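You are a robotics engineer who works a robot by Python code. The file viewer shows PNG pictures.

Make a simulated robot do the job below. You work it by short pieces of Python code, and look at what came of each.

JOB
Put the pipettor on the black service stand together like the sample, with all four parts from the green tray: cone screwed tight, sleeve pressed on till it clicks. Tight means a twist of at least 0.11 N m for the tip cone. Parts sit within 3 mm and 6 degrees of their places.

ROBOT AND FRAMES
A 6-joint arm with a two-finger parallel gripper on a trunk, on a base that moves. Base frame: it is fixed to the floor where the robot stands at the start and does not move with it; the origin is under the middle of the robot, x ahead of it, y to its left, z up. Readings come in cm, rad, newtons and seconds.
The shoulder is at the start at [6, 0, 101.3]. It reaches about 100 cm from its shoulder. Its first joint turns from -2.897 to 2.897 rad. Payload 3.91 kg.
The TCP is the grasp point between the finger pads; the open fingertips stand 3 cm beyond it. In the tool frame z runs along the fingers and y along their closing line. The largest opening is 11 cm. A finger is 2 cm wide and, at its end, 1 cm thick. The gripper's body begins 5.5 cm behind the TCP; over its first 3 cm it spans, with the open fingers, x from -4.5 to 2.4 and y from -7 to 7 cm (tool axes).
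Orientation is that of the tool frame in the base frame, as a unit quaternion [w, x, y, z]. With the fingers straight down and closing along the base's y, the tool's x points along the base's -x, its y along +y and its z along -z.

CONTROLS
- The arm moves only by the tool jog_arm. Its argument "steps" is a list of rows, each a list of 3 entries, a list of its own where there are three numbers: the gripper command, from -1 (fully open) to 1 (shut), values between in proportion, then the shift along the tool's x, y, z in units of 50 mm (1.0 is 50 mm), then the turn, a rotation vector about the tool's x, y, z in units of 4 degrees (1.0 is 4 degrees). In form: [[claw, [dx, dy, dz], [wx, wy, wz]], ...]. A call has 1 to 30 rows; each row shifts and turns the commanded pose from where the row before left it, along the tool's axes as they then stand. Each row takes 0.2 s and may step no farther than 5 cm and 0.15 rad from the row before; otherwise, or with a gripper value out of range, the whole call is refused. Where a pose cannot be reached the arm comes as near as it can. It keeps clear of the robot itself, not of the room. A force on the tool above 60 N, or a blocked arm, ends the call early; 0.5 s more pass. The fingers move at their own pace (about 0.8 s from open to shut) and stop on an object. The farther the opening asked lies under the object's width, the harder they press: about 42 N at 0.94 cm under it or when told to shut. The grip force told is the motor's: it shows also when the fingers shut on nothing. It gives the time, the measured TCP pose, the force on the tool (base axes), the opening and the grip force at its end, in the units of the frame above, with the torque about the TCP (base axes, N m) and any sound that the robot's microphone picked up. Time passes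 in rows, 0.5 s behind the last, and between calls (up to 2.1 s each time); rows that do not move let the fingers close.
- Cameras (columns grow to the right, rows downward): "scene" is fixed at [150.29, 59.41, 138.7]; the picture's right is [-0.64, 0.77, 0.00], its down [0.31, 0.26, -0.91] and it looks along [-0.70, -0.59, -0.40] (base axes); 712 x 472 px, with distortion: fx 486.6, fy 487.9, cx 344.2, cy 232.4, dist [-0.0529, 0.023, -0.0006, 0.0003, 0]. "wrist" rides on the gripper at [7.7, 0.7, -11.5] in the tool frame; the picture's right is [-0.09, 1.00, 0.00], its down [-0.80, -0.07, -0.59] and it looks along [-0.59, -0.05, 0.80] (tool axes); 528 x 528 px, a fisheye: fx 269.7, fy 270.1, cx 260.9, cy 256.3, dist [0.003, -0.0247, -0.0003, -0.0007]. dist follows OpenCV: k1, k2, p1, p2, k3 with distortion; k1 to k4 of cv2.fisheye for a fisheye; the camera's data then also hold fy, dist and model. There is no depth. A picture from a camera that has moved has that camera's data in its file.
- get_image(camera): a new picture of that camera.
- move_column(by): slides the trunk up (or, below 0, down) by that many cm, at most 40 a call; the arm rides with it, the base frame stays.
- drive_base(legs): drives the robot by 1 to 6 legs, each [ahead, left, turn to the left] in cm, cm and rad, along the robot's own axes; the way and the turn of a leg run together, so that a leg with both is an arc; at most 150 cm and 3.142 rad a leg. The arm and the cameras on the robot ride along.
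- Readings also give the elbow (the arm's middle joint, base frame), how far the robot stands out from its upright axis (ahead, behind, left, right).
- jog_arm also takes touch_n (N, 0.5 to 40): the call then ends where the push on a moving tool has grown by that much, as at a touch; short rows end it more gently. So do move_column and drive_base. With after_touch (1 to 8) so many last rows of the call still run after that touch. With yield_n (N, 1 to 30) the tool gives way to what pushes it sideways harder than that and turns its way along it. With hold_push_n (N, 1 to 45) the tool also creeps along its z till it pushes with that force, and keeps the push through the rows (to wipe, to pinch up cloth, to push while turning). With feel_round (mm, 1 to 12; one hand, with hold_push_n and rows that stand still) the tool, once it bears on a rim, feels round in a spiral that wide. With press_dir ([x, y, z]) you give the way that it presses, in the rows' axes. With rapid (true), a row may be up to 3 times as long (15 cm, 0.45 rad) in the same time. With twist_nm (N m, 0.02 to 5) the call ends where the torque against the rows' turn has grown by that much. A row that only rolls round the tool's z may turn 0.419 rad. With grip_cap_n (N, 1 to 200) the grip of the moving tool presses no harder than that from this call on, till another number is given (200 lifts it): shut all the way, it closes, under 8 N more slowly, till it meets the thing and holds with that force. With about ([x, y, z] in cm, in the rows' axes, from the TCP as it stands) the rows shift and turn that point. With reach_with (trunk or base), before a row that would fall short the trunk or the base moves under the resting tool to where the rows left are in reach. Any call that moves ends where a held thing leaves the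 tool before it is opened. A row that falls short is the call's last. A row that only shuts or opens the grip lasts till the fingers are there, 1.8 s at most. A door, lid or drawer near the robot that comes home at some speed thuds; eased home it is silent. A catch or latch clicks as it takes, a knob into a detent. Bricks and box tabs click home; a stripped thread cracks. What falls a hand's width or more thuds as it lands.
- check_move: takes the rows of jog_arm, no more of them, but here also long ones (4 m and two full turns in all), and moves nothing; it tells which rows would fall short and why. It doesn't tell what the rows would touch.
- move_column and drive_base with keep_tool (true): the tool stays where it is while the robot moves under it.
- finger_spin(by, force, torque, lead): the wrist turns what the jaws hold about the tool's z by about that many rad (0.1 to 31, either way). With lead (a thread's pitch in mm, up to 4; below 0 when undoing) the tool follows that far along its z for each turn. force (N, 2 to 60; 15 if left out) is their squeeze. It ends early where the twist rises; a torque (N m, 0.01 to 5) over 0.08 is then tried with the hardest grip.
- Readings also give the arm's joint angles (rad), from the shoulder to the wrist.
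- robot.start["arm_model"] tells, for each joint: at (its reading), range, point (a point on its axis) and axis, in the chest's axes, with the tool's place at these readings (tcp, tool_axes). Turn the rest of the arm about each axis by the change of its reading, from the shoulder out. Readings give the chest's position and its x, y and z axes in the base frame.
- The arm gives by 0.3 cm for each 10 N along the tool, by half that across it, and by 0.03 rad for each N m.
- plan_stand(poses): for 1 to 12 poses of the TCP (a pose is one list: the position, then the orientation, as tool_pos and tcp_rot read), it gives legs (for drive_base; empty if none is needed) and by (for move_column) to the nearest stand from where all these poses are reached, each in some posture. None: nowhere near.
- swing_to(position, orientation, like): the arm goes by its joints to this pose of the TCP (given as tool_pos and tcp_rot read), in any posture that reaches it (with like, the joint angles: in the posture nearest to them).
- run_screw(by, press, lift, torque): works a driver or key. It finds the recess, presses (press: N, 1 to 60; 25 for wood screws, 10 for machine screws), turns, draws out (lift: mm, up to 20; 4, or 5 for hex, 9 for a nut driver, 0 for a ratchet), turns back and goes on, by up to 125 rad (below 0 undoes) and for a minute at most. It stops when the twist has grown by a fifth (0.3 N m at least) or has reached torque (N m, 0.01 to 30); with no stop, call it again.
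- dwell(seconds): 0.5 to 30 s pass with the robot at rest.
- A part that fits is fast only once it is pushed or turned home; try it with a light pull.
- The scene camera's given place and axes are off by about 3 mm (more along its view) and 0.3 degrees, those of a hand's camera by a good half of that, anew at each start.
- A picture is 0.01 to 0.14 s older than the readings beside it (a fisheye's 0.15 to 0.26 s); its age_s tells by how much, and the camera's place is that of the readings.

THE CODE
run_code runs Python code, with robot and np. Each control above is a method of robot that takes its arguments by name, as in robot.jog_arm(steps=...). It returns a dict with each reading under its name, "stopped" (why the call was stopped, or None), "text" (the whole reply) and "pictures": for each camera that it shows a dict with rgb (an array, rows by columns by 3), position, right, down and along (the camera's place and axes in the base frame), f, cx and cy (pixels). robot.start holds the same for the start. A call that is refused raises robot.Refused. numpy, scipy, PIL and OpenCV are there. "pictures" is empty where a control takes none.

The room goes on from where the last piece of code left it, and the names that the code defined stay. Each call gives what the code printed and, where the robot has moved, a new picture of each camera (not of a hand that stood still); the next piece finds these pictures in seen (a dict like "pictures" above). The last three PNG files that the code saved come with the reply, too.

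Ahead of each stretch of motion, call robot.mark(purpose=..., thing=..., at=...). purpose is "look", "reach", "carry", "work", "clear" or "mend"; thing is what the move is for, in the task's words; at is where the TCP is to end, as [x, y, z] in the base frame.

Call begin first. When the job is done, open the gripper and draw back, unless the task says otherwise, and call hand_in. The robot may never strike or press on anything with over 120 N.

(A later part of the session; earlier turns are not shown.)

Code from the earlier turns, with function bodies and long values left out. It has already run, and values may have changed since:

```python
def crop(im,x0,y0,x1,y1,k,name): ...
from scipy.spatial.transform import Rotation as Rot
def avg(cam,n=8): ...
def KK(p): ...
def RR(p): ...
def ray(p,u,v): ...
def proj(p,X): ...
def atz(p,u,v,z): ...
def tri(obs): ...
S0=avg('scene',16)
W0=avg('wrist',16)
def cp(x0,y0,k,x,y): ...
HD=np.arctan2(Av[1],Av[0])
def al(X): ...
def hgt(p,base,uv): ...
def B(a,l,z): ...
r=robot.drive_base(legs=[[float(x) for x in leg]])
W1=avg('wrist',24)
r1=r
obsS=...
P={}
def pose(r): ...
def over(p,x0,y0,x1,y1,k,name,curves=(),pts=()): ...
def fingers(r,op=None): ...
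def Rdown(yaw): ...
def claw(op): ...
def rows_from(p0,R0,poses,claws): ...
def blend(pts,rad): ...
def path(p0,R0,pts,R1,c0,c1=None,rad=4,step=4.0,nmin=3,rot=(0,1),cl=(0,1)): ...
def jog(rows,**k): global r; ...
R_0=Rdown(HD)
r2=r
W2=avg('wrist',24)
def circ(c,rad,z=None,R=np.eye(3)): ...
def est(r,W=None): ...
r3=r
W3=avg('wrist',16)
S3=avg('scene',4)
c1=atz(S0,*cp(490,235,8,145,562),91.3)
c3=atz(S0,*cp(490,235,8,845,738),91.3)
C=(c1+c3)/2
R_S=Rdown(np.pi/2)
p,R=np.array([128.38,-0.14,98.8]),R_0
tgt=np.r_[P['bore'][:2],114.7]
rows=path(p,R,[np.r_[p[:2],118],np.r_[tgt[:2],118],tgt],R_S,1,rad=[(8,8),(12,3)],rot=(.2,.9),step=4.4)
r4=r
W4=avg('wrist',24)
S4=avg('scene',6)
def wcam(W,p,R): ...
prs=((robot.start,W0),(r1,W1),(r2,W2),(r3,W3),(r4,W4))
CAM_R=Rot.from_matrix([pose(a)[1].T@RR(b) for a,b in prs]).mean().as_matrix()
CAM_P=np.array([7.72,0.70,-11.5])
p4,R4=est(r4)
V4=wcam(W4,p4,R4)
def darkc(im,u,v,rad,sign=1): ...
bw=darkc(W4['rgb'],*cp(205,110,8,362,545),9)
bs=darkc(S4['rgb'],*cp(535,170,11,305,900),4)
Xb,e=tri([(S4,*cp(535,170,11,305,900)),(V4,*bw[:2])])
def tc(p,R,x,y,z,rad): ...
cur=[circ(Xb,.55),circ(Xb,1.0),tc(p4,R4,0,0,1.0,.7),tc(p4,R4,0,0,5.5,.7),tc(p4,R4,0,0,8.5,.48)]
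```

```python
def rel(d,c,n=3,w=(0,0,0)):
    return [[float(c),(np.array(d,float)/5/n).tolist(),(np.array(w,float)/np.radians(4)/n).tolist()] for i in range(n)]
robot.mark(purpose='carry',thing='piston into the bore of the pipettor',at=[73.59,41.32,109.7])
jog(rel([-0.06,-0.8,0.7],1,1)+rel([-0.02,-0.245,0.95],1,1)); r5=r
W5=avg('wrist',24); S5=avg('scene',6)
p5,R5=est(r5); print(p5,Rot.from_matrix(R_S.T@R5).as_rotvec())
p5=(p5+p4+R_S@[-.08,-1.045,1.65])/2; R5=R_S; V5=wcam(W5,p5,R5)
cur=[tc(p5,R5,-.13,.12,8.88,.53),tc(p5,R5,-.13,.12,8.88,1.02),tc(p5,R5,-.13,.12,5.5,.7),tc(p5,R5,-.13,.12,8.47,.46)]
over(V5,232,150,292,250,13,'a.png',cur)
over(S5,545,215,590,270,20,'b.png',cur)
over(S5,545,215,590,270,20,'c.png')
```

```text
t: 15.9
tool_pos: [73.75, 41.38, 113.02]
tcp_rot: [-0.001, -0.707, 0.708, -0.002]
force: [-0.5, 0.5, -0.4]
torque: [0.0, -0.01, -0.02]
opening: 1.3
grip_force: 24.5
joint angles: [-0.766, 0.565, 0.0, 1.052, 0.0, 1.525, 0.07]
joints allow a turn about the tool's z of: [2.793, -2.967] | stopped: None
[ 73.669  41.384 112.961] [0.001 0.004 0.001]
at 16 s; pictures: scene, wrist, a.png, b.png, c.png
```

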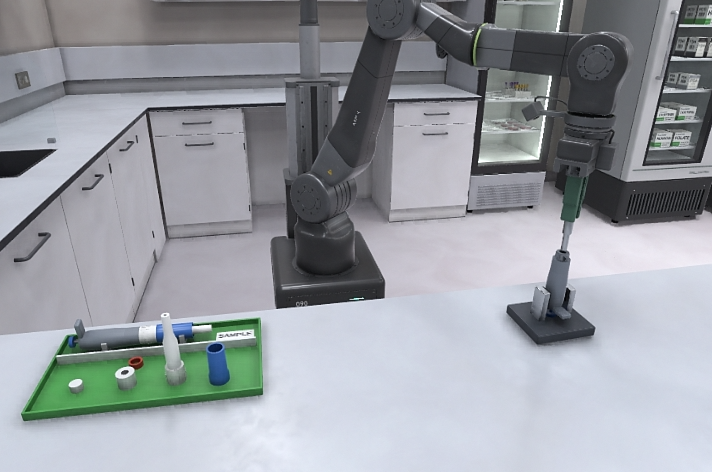

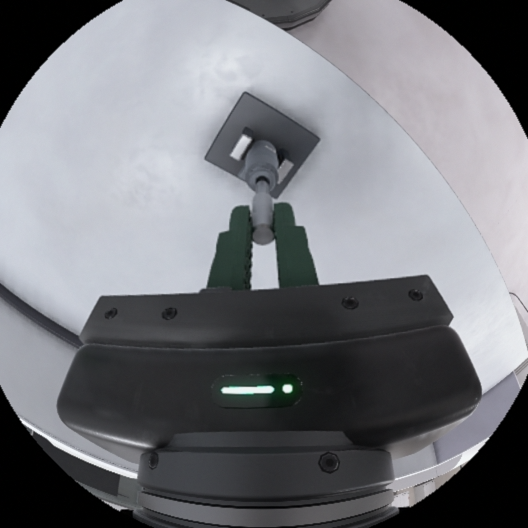

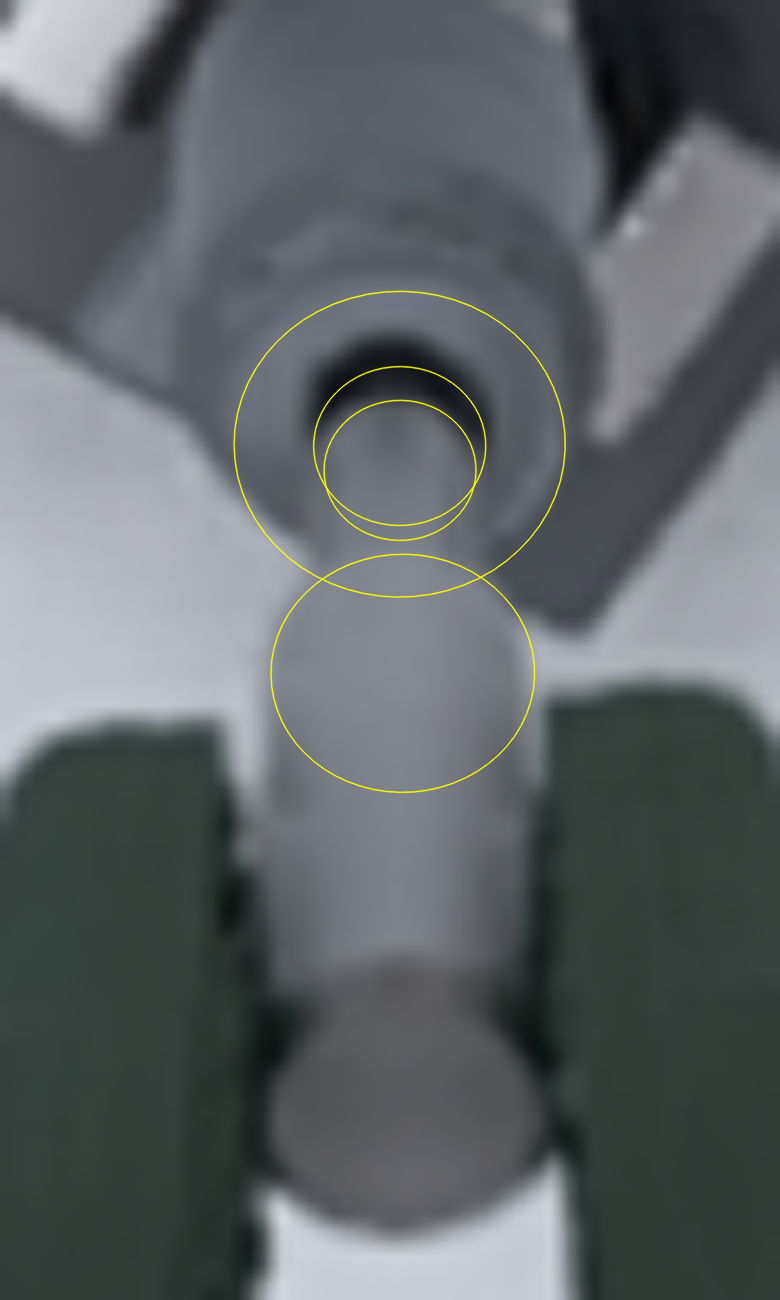

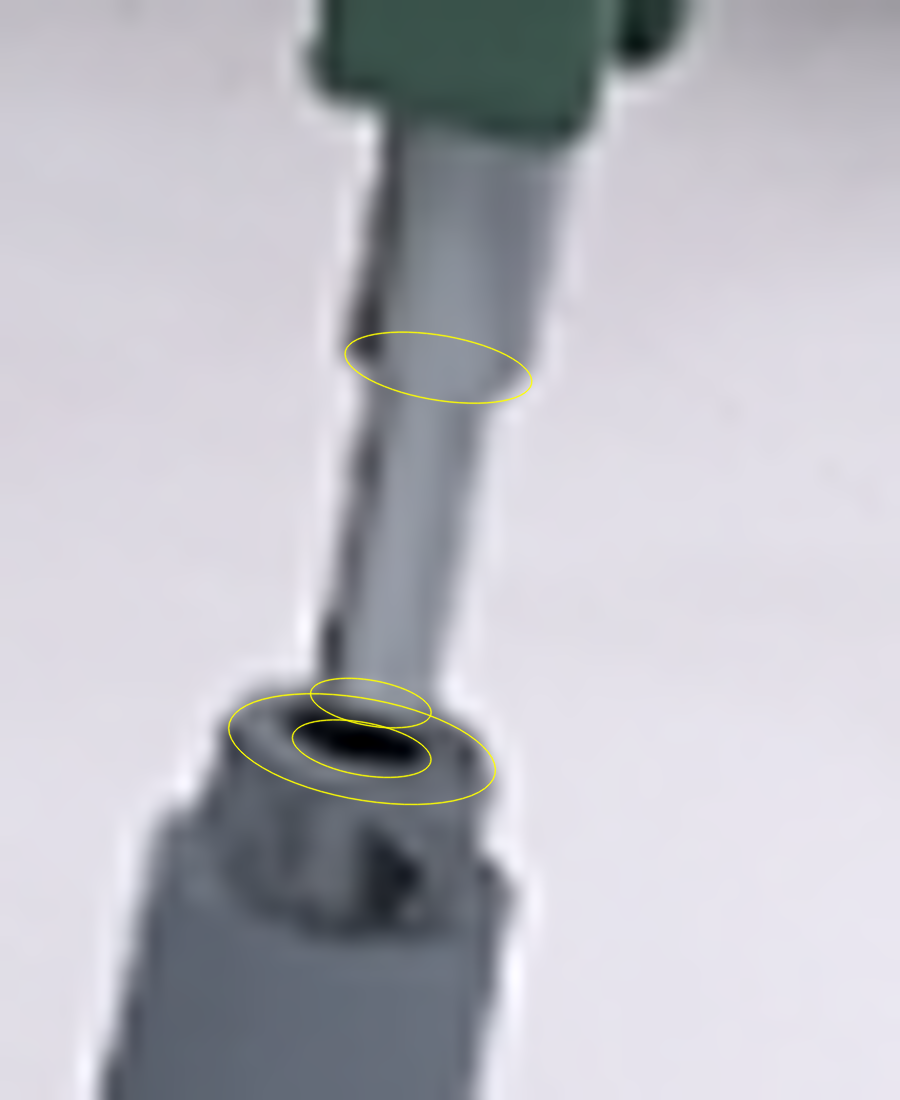

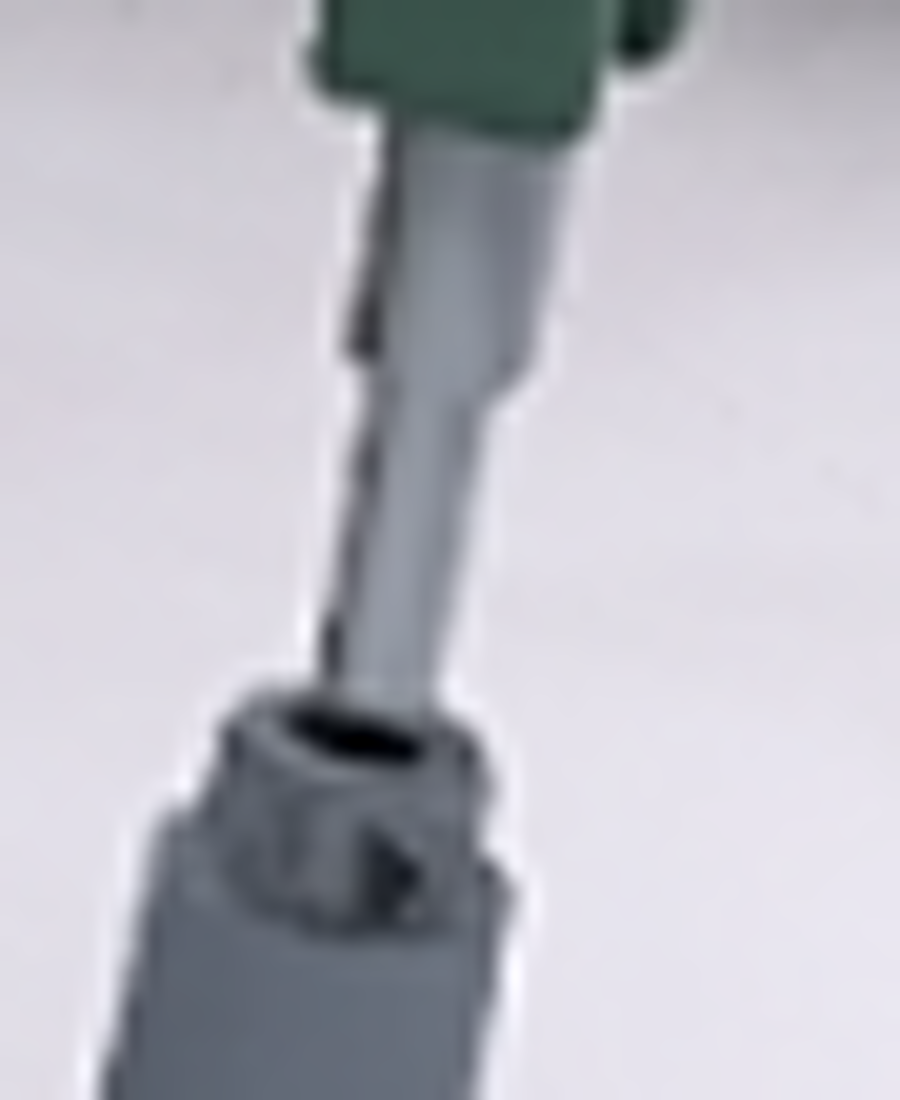

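```python
jog(rel([0.11,0,0.12],1,1)+rel([0,0,3.6],1,10),touch_n=6); r6=r
W6=avg('wrist',16); S6=avg('scene',6)
p6,R6=est(r6); print(p6,Rot.from_matrix(R_S.T@R6).as_rotvec())
over(W6,225,150,300,260,10,'a.png')
over(S6,545,215,590,270,16,'b.png')
```

```text
t: 18.9
tool_pos: [73.52, 41.17, 109.68]
tcp_rot: [-0.001, 0.707, -0.707, -0.002]
force: [0.1, 0.6, 0.4]
torque: [0.05, -0.02, 0.01]
opening: 1.29
grip_force: 23.8
joint angles: [-0.768, 0.576, 0.0, 1.129, 0.002, 1.429, 0.07]
joints allow a turn about the tool's z of: [2.793, -2.967]
stopped in row 11: the force on the tool changed by as much as was asked; the commanded pose now lies on the row's line, as far along as the tool got | stopped: stopped in row 11: the force on the tool changed by as much as was asked; the commanded pose now lies on the row's line, as far along as the tool got
[ 73.52   41.233 109.65 ] [-0.002 -0.004  0.001]
at 19 s; pictures: scene, wrist, a.png, b.png
```

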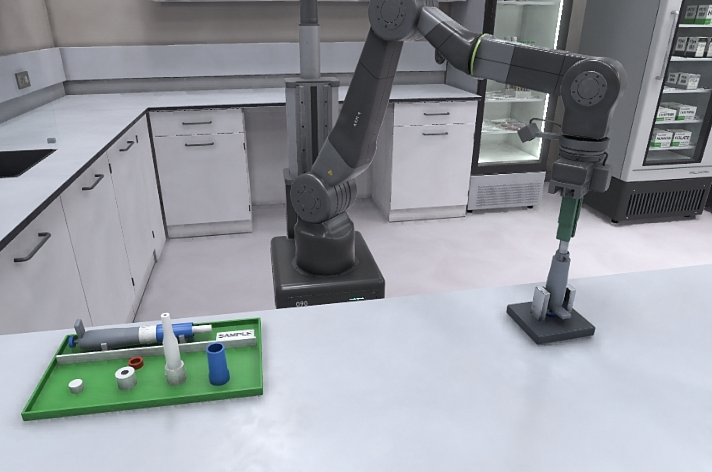

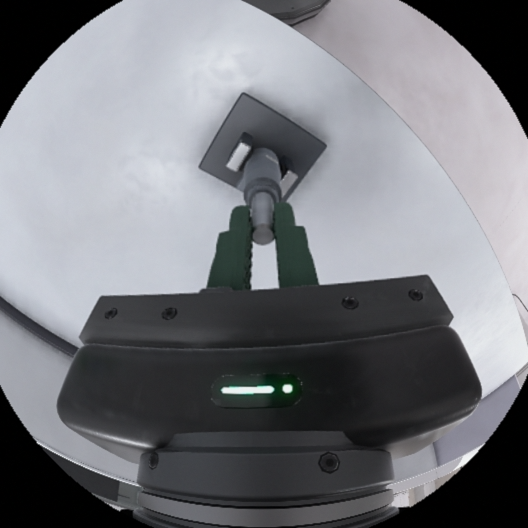

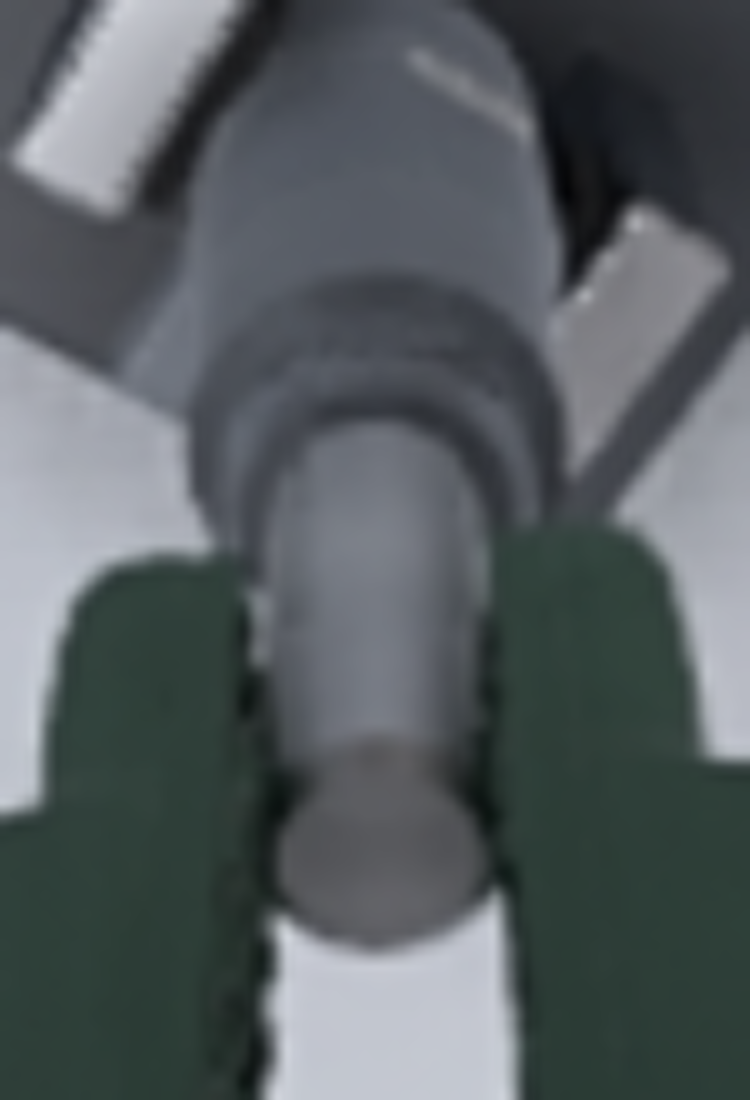

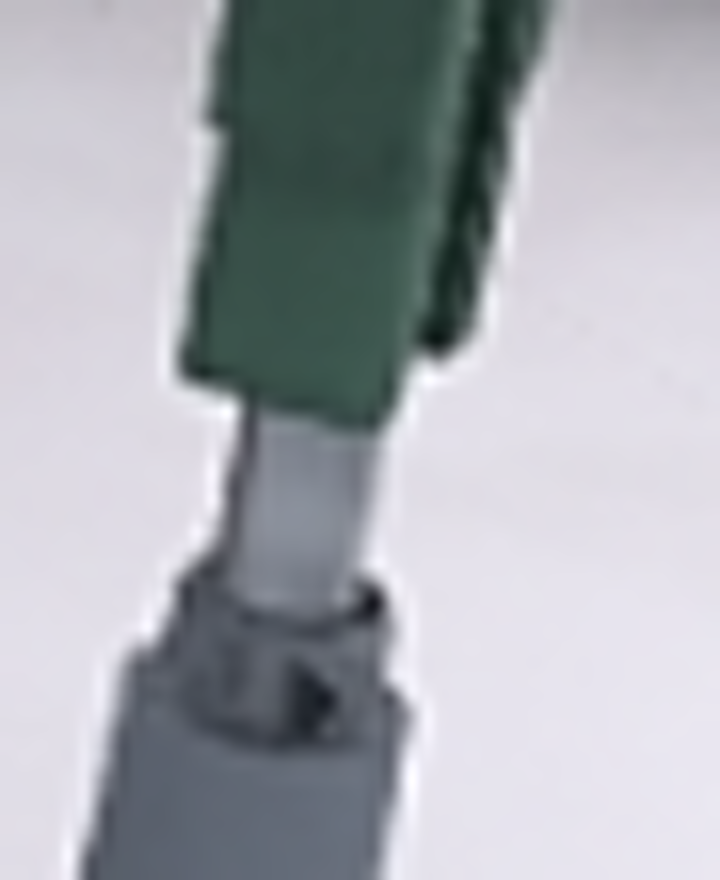

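```python
robot.mark(purpose='work',thing='piston, pressed home',at=[73.55,41.22,109.6])
jog(rel([0,0,0],1,4),hold_push_n=10); r7=r
W7=avg('wrist',16); S7=avg('scene',6)
p7,R7=est(r7); print(p7,Rot.from_matrix(R_S.T@R7).as_rotvec())
over(W7,225,150,300,260,10,'a.png')
over(S7,545,215,590,270,16,'b.png')
```

```text
t: 19.8
tool_pos: [73.51, 41.18, 109.67]
tcp_rot: [0.0, -0.706, 0.708, 0.0]
force: [-0.4, 2.1, 9.4]
mean force: [-0.16, 2.1, 8.82]
torque: [0.05, 0.04, 0.02]
opening: 1.29
grip_force: 24.3
joint angles: [-0.766, 0.579, 0.0, 1.126, 0.002, 1.433, 0.068]
joints allow a turn about the tool's z of: [2.793, -2.967] | stopped: None
[ 73.542  41.166 109.614] [-0.001 -0.001  0.002]
at 20 s; pictures: scene, wrist, a.png, b.png
```

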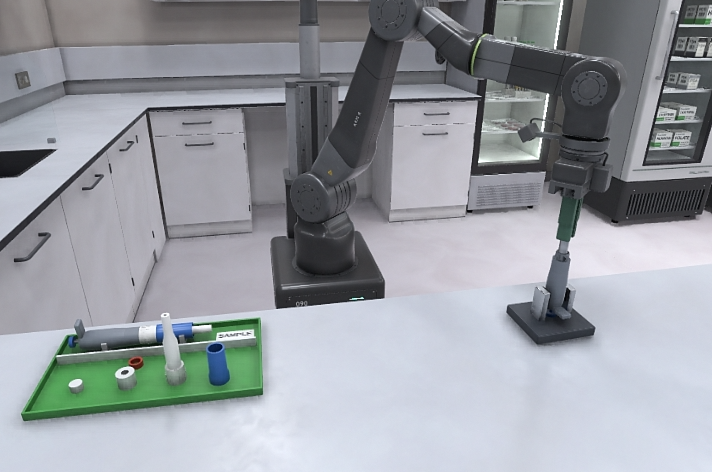

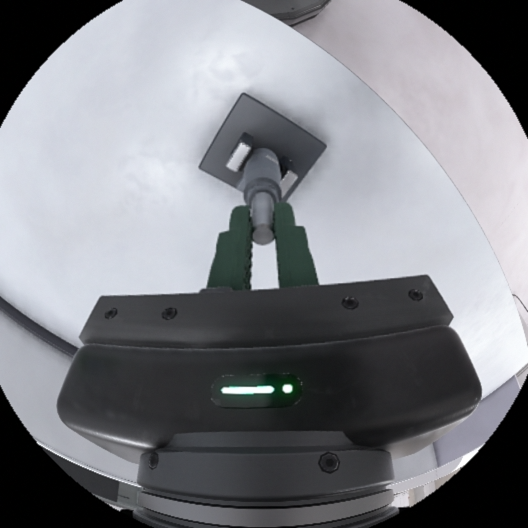

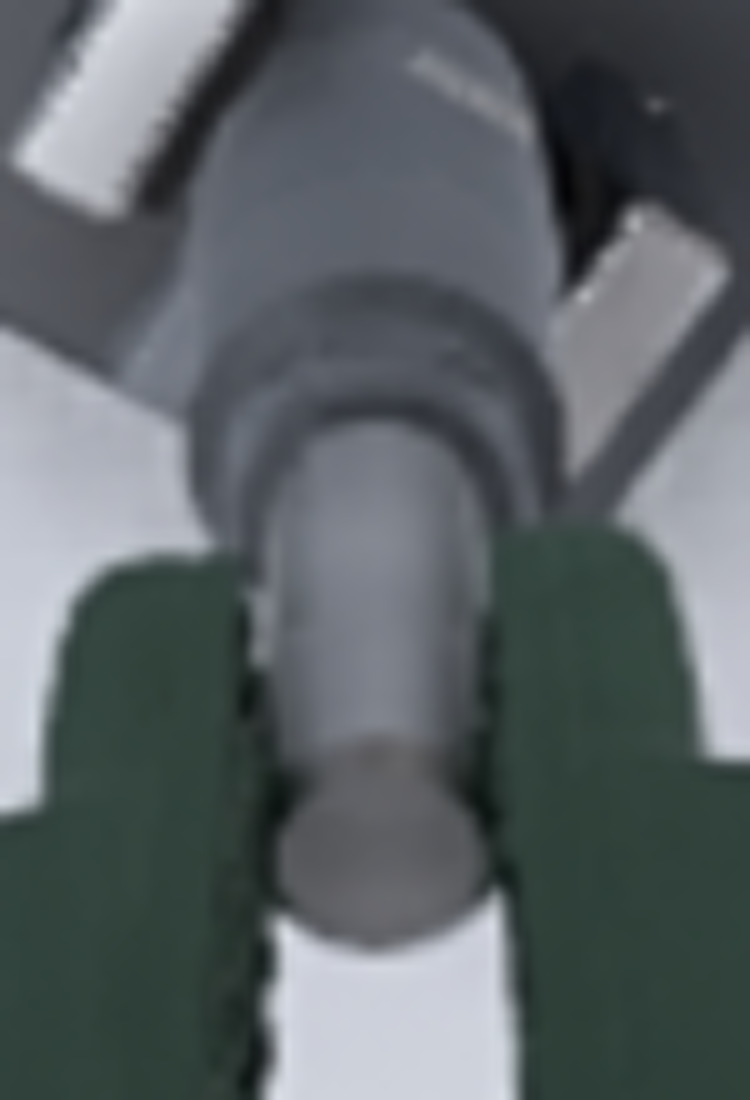

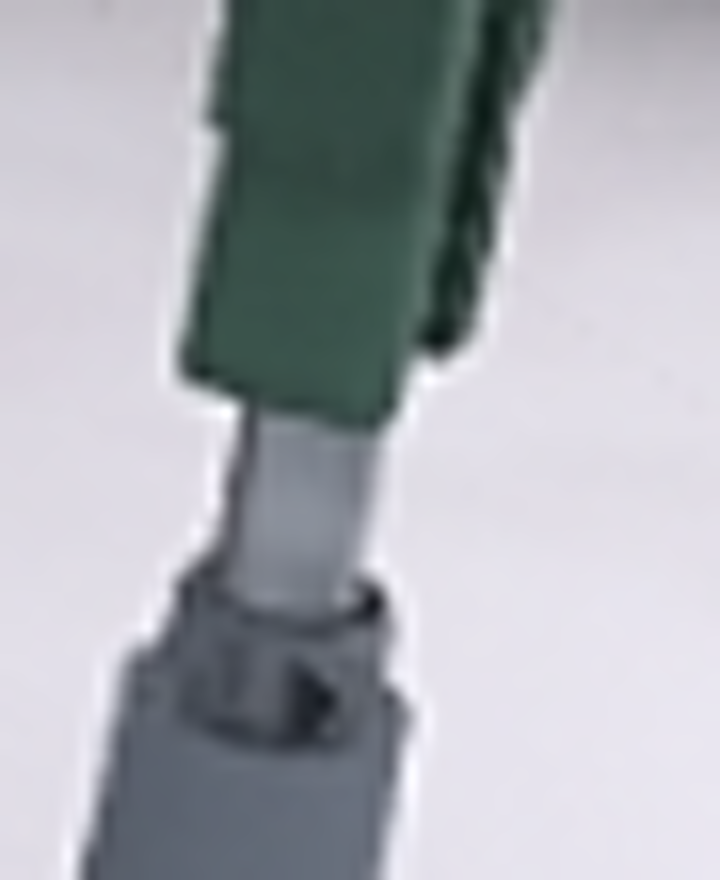

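```python
AX=np.array([73.55,41.21])
R_1=Rdown(HD+np.radians(12))
p=np.r_[AX,109.45]; tgt=np.array([125.40,-3.16,96.0])
rows=path(p,R_S,[np.r_[AX,116.5],np.r_[tgt[:2],111],tgt],R_1,claw(3.3),rad=[(4,8),(14,9)],rot=(.1,.75),step=4.4)
print(len(rows),robot.check_move(steps=rows)['text'])
robot.mark(purpose='clear',thing='piston',at=[73.55,41.21,109.6])
jog(rel([0,0,0],claw(3.3),1)); r8=r; W8=avg('wrist',16); S8=avg('scene',6)
p8,R8=est(r8); print(p8)
p=np.r_[AX,p8[2]]
rows=path(p,R_S,[np.r_[AX,116.5],np.r_[tgt[:2],111],tgt],R_1,claw(3.3),rad=[(4,8),(14,9)],rot=(.1,.75),step=4.4)
if r8['opening']>2.8:
    robot.mark(purpose='reach',thing='red seal ring',at=[125.4,-3.16,93.45])
    jog(rows); r9=r; W9=avg('wrist',24); S9=avg('scene',8)
    p9,R9=est(r9); print(p9,Rot.from_matrix(R_1.T@R9).as_rotvec())
    V9=wcam(W9,p9,R9)
    over(V9,205,130,325,260,9,'a.png',[tc(p9,R9,-.1,.1,p9[2]-91.15,1.05)])
    over(S9,95,300,185,400,10,'b.png',fingers(r9))
    over(S9,545,210,590,270,16,'c.png')
```

```text
23 every row is in reach
t: 21.0
tool_pos: [73.56, 41.17, 109.69]
tcp_rot: [-0.001, -0.706, 0.708, 0.0]
force: [1.1, -0.9, 0.6]
mean force: [0.06, 0.19, 0.04]
torque: [-0.01, 0.0, 0.03]
opening: 3.25
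grip_force: 0.1
joint angles: [-0.766, 0.579, 0.0, 1.124, 0.002, 1.436, 0.068]
joints allow a turn about the tool's z of: [2.793, -2.967] | stopped: None
[ 73.609  41.146 109.674]
t: 26.6
tool_pos: [125.29, -3.38, 95.46]
tcp_rot: [-0.003, -0.517, 0.856, -0.003]
force: [-0.6, 0.1, 0.1]
torque: [0.0, 0.0, 0.03]
opening: 3.25
grip_force: 0.0
joint angles: [0.564, 0.73, 0.0, 1.306, -0.007, 1.11, -0.777]
joints allow a turn about the tool's z of: [3.665, -2.094] | stopped: None
[125.335  -3.335  95.49 ] [ 0.002  0.008 -0.001]
at 27 s; pictures: scene, wrist, a.png, b.png, c.png
```

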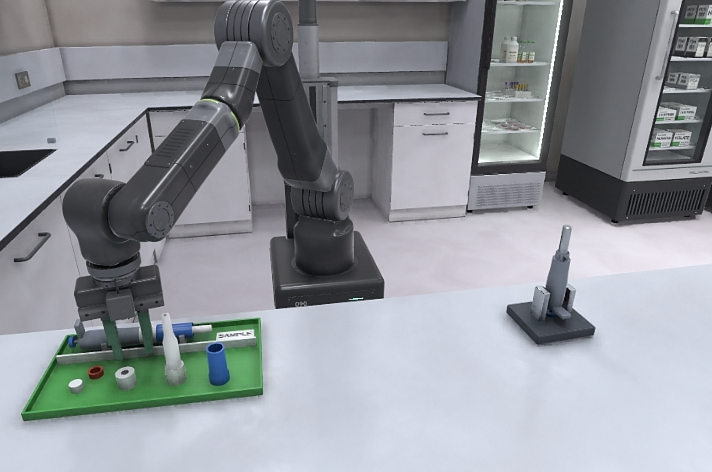

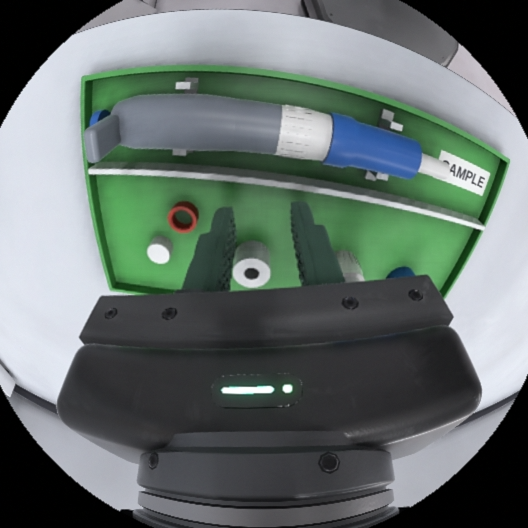

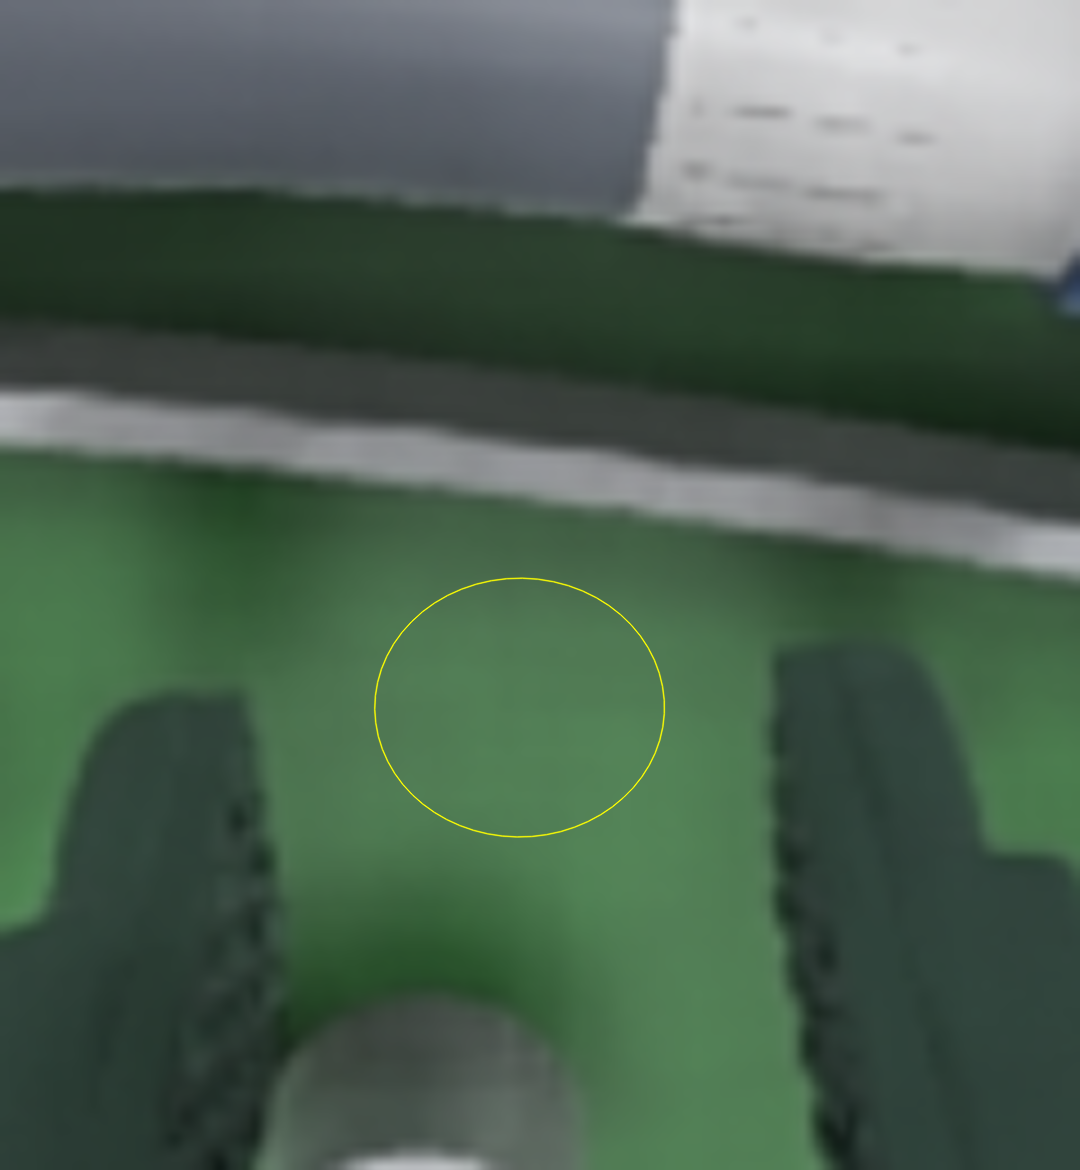

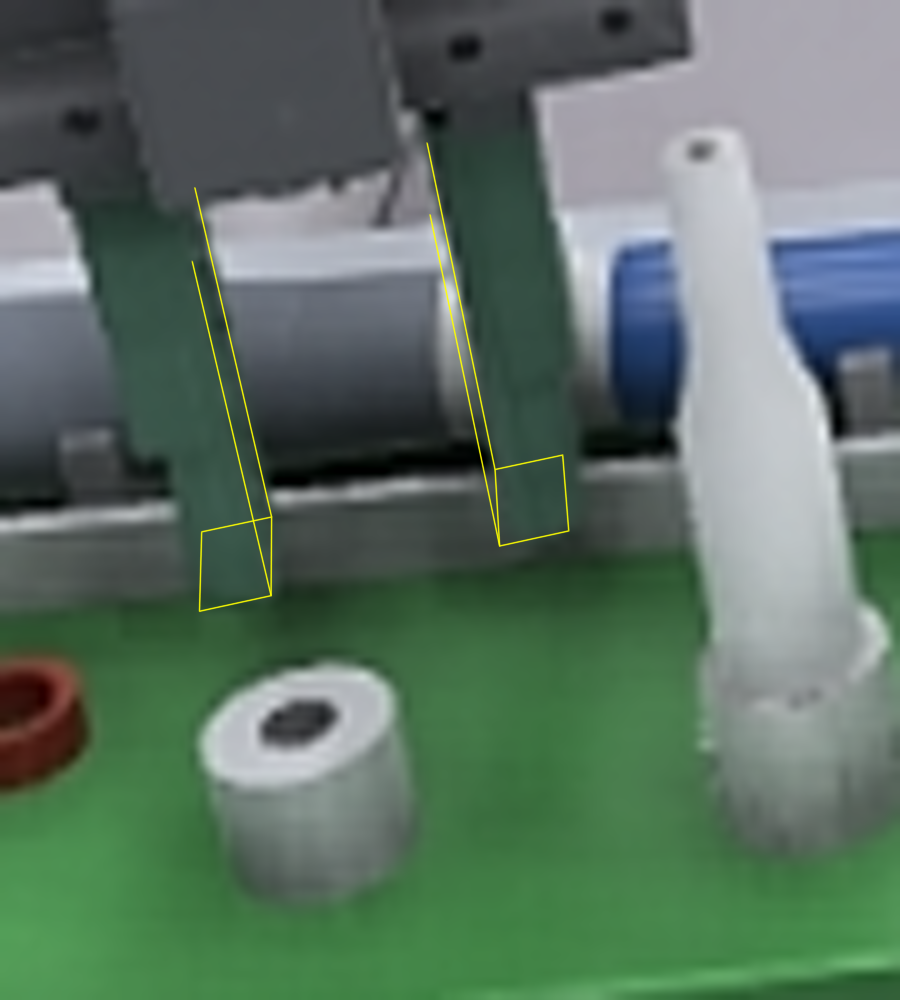

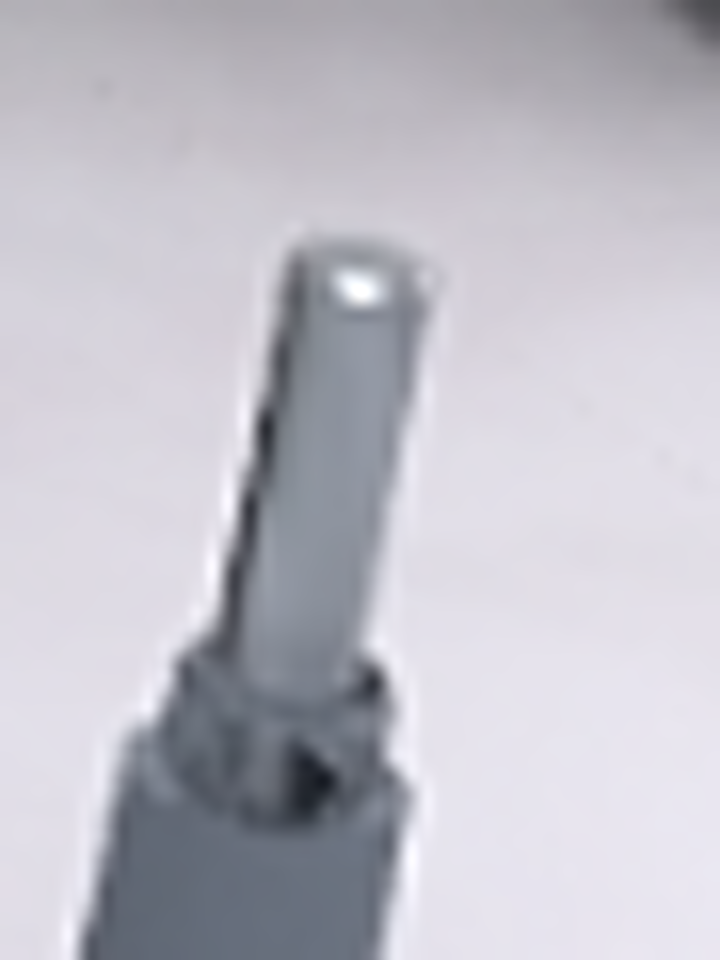

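```python
def redc(p,box=None):
    im=p['rgb'].astype(float); m=(im[...,0]>im[...,1]*1.35+8)&(im[...,0]>im[...,2]*1.35+8)
    if box: 
        k=np.zeros_like(m);k[box[1]:box[3],box[0]:box[2]]=1;m&=k
    y,x=np.nonzero(m); return x.mean(),y.mean(),len(x)
for S in (S0,S3,S4,S7,S8,S9): print(redc(S,(20,310,270,420)))
print(redc(robot.get_image(camera='scene')['pictures']['scene'],(20,310,270,420)), redc(r9['pictures']['scene'],(20,310,270,420)) if r9['pictures'] else None)
print(r9['text'])
over(V9,135,165,235,275,10,'a.png')
over(S9,60,345,140,405,14,'b.png')
```

```text
(np.float64(135.344), np.float64(361.936), 125)
(np.float64(135.45081967213116), np.float64(361.9918032786885), 122)
(np.float64(135.5), np.float64(362.06451612903226), 124)
(np.float64(135.552), np.float64(362.056), 125)
(np.float64(135.552), np.float64(362.056), 125)
(np.float64(95.56296296296296), np.float64(371.76296296296294), 135)
(np.float64(95.61029411764706), np.float64(371.77941176470586), 136) None
t: 26.6
tool_pos: [125.29, -3.38, 95.46]
tcp_rot: [-0.003, -0.517, 0.856, -0.003]
force: [-0.6, 0.1, 0.1]
torque: [0.0, 0.0, 0.03]
opening: 3.25
grip_force: 0.0
joint angles: [0.564, 0.73, 0.0, 1.306, -0.007, 1.11, -0.777]
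elbow: [94.76, -6.18, 136.45]
joints allow a turn about the tool's z of: [3.665, -2.094]
trunk travel left (down, up): [-42.8, 11.2]
robot x, y, heading: [66.98, -18.32, 0.872]
stands out: [58.1, 28.0, 28.0, 41.0]
chest position: [67.11, -18.15, 101.33]
chest axes: [[0.6437, 0.7653, -0.0011], [-0.7653, 0.6437, 0.001], [0.0014, 0.0002, 1.0]]
at 27 s; pictures: a.png, b.png
```

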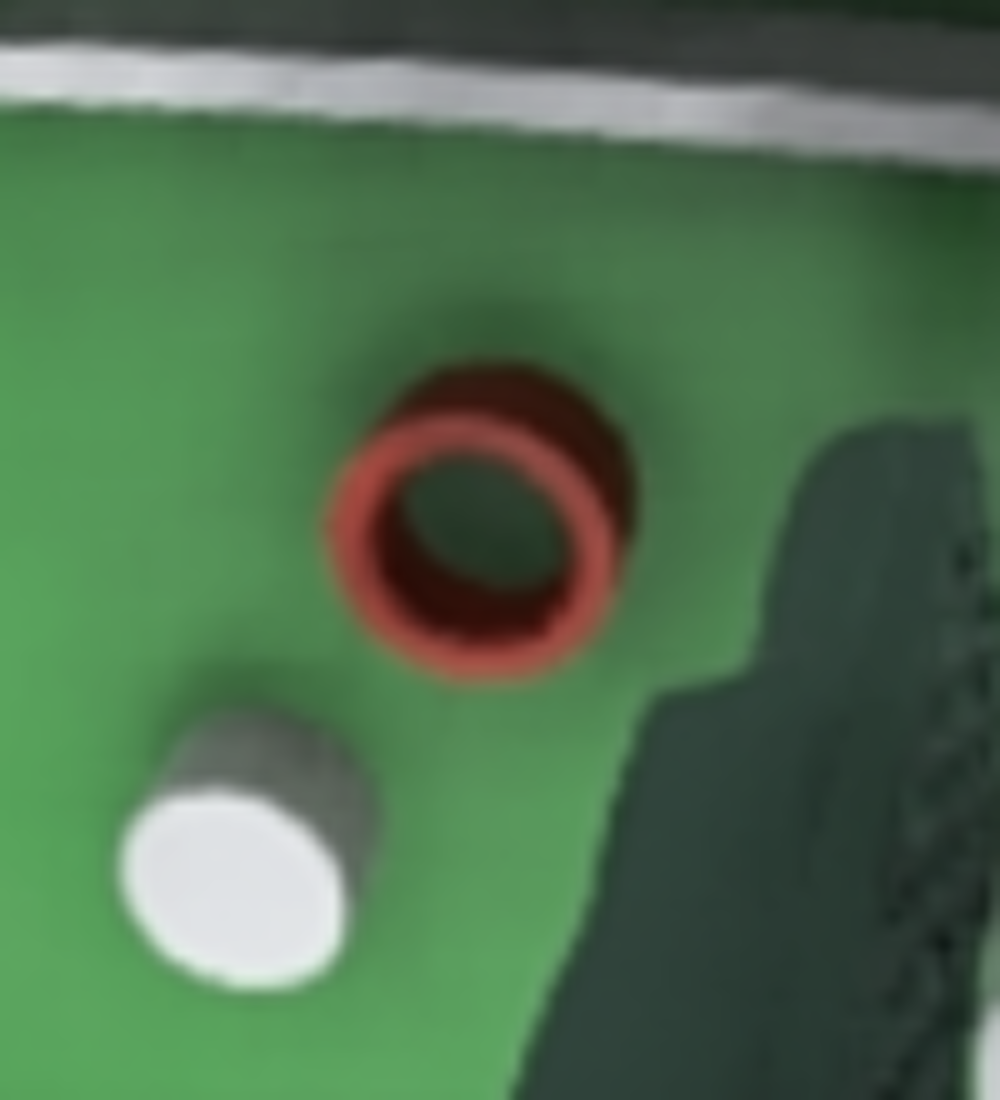

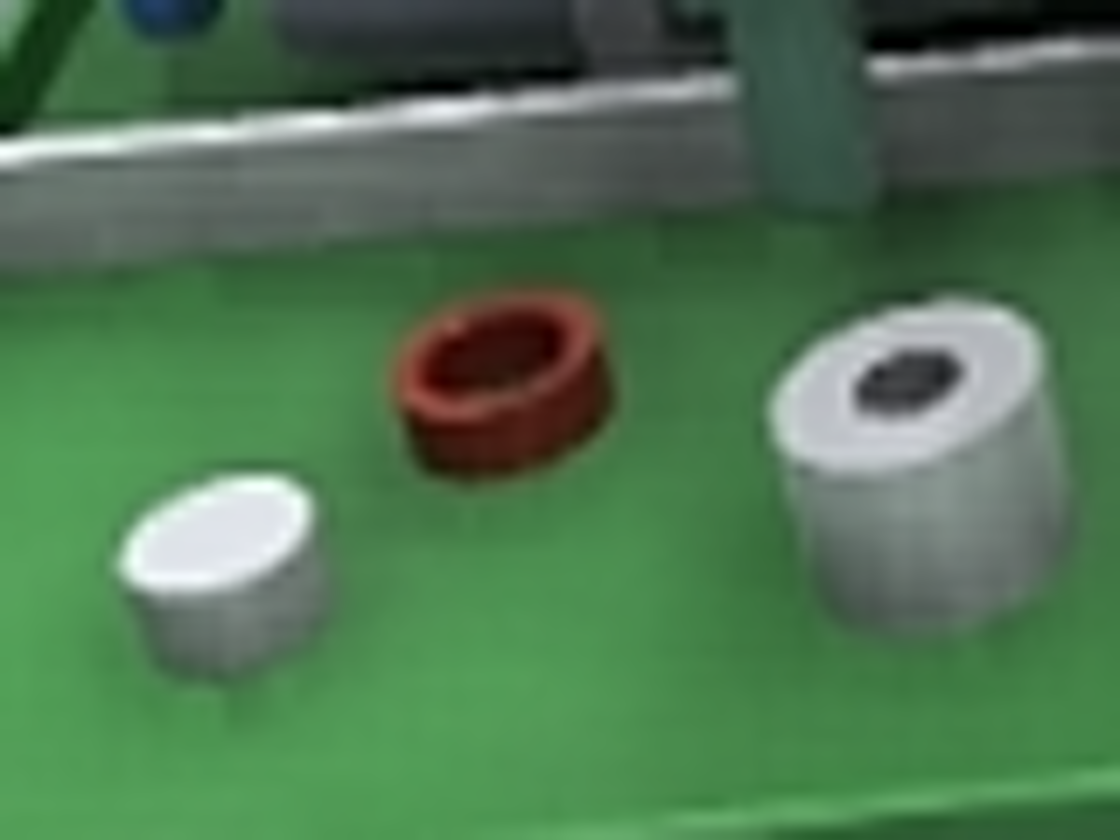

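```python
am=robot.start['arm_model']
def fk(r):
    q=np.array(r['joint angles'])-am['at']; T=np.eye(4)
    for a,pt,d in zip(am['axis'],am['point'],q):
        a=np.array(a,float)
        if np.linalg.norm(a)<.5: continue
        Q=Rot.from_rotvec(a/np.linalg.norm(a)*d).as_matrix(); M=np.eye(4);M[:3,:3]=Q;M[:3,3]=pt-Q@pt; T=T@M
    Cx=np.array(r['chest axes']).T
    return np.array(r['chest position'])+Cx@(T[:3,:3]@am['tcp']+T[:3,3]), Rot.from_matrix(Cx@T[:3,:3]@np.array(am['tool_axes']).T).as_matrix()
for rr,W,Rn in ((r1,W1,R_0),(r2,W2,R_0),(r3,W3,R_0),(r4,W4,R_S),(r5,W5,R_S),(r6,W6,R_S),(r7,W7,R_S),(r8,W8,R_S),(r9,W9,R_1)):
    a,A=fk(rr); b,Bm=pose(rr); Rc=Rot.from_matrix(RR(W)@CAM_R.T).as_matrix(); c=W['position']-Rc@CAM_P
    rv=lambda M:(Rot.from_matrix(Rn.T@M).as_rotvec()*1000).round(1)
    print(b,(a-b).round(2),(c-b).round(2),rv(Bm),rv(A),rv(Rc))
Xs,e=tri([(S9,*cp(60,345,14,497,354)),(V9,*cp(135,165,10,472,548))]); print(Xs,al(Xs),e)
Xp,e=tri([(S9,*cp(60,345,14,218,535)),(V9,*cp(135,165,10,232,890))]); print(Xp,al(Xp),e)
print(al(p9), atz(V9,*cp(135,165,10,472,548),91.15),atz(S9,*cp(60,345,14,497,354),91.15),atz(S0,*obsS['seal'],91.15))
```

```text
[114.14  -1.9  114.13] [-0.12 -0.07  0.12] [ 0.03 -0.07 -0.  ] [-0.8  1.8  6.8] [ 0.5 -0.8  6.1] [ 0.3 -0.9  6.1]
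[128.44  -0.19 102.57] [-0.04 -0.11 -0.06] [ 0.05 -0.03 -0.05] [-0.1 -4.5 -2.2] [ 0.8 -5.3 -4.3] [-0.2 -3.8 -3.4]
[128.4   -0.1   98.84] [-0.08 -0.23 -0.  ] [-0.17  0.04 -0.08] [4.6 4.4 5.9] [4.1 6.1 6. ] [3.2 6.9 6.7]
[ 72.54  41.26 114.76] [-0.05 -0.04 -0.14] [ 0.02 -0.04 -0.12] [0.  2.8 1.4] [1.5 3.6 3.3] [0.3 1.7 0.3]
[ 73.75  41.38 113.02] [-0.22  0.01  0.  ] [-0.17  0.02 -0.11] [1.4 4.2 1.4] [1.3 1.8 3.3] [0.6 3.  0.4]
[ 73.52  41.17 109.68] [-0.12  0.08 -0.  ] [-0.    0.12 -0.06] [-1.4 -4.2 -0. ] [-1.2 -6.1  1.7] [-3.1 -3.9  1.7]
[ 73.51  41.18 109.67] [-0.04  0.05 -0.01] [ 0.05 -0.01 -0.1 ] [0.  0.  2.8] [-0.8 -2.6  1.5] [-1.5 -2.4  0.6]
[ 73.56  41.17 109.69] [-0.06  0.1   0.01] [ 0.1  -0.05 -0.03] [-1.4  1.4  2.8] [-0.8 -1.2  1.6] [-0.4  1.5  2. ]
[125.29  -3.38  95.46] [-0.16  0.08  0.14] [0.08 0.1  0.06] [2.  8.2 0.5] [ 1.   8.  -0.5] [ 1.6  7.9 -2. ]
[130.367  -5.626  91.151] [  78.963 -103.885   91.151] [array([0.4, 0. ]), array([-0.8,  0.2])]
[133.705  -4.616  91.454] [  81.872 -105.808   91.454] [array([0.3, 0. ]), array([-0.4,  0.1])]
[ 77.51 -98.55  95.49] [130.314  -5.604  91.15 ] [130.403  -5.679  91.15 ] [125.368  -3.093  91.15 ]
at 27 s; pictures: none, as the robot has not moved
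```

```python
def est(r,W=None):
    W=W or robot.get_image(camera='wrist')['pictures']['wrist']
    p,R=pose(r); a,A=fk(r); Rc=Rot.from_matrix(RR(W)@CAM_R.T).as_matrix(); Rm=Rot.from_matrix([R,Rc,A]).mean().as_matrix()
    return (p+W['position']-Rc@CAM_P+a+[0.09,0.02,-0.03])/3,Rm
p9,R9=est(r9,W9)
R_2=Rdown(HD+np.radians(4))
Rc=R_1@Rot.from_rotvec([0.001,0.005,0]).as_matrix()
tgt=np.array([130.36,-5.68,93.55])
robot.mark(purpose='reach',thing='red seal ring',at=tgt.tolist())
rows=path(p9,Rc,[np.r_[tgt[:2],95.7],tgt],R_2,claw(3.3),rad=[(1.5,1.0)],rot=(0,.7),step=1.5)
jog(rows); r10=r; W10=avg('wrist',16); S10=avg('scene',6)
p10,R10=est(r10); print(p10,Rot.from_matrix(R_2.T@R10).as_rotvec())
V10=wcam(W10,p10,R10)
over(V10,205,160,325,270,9,'a.png',[tc(p10,R10,-.1,.1,p10[2]-91.15,1.05)])
over(S10,60,330,140,405,12,'b.png',fingers(r10))
```

```text
t: 28.5
tool_pos: [130.38, -5.69, 93.66]
tcp_rot: [-0.001, -0.455, 0.89, 0.002]
force: [0.0, -0.2, 0.6]
torque: [-0.01, -0.01, 0.0]
opening: 3.25
grip_force: 0.2
joint angles: [0.63, 0.843, 0.0, 1.152, 0.002, 1.145, -0.703]
joints allow a turn about the tool's z of: [3.665, -2.269] | stopped: None
[130.395  -5.637  93.682] [-0.002 -0.001  0.003]
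at 29 s; pictures: scene, wrist, a.png, b.png
```

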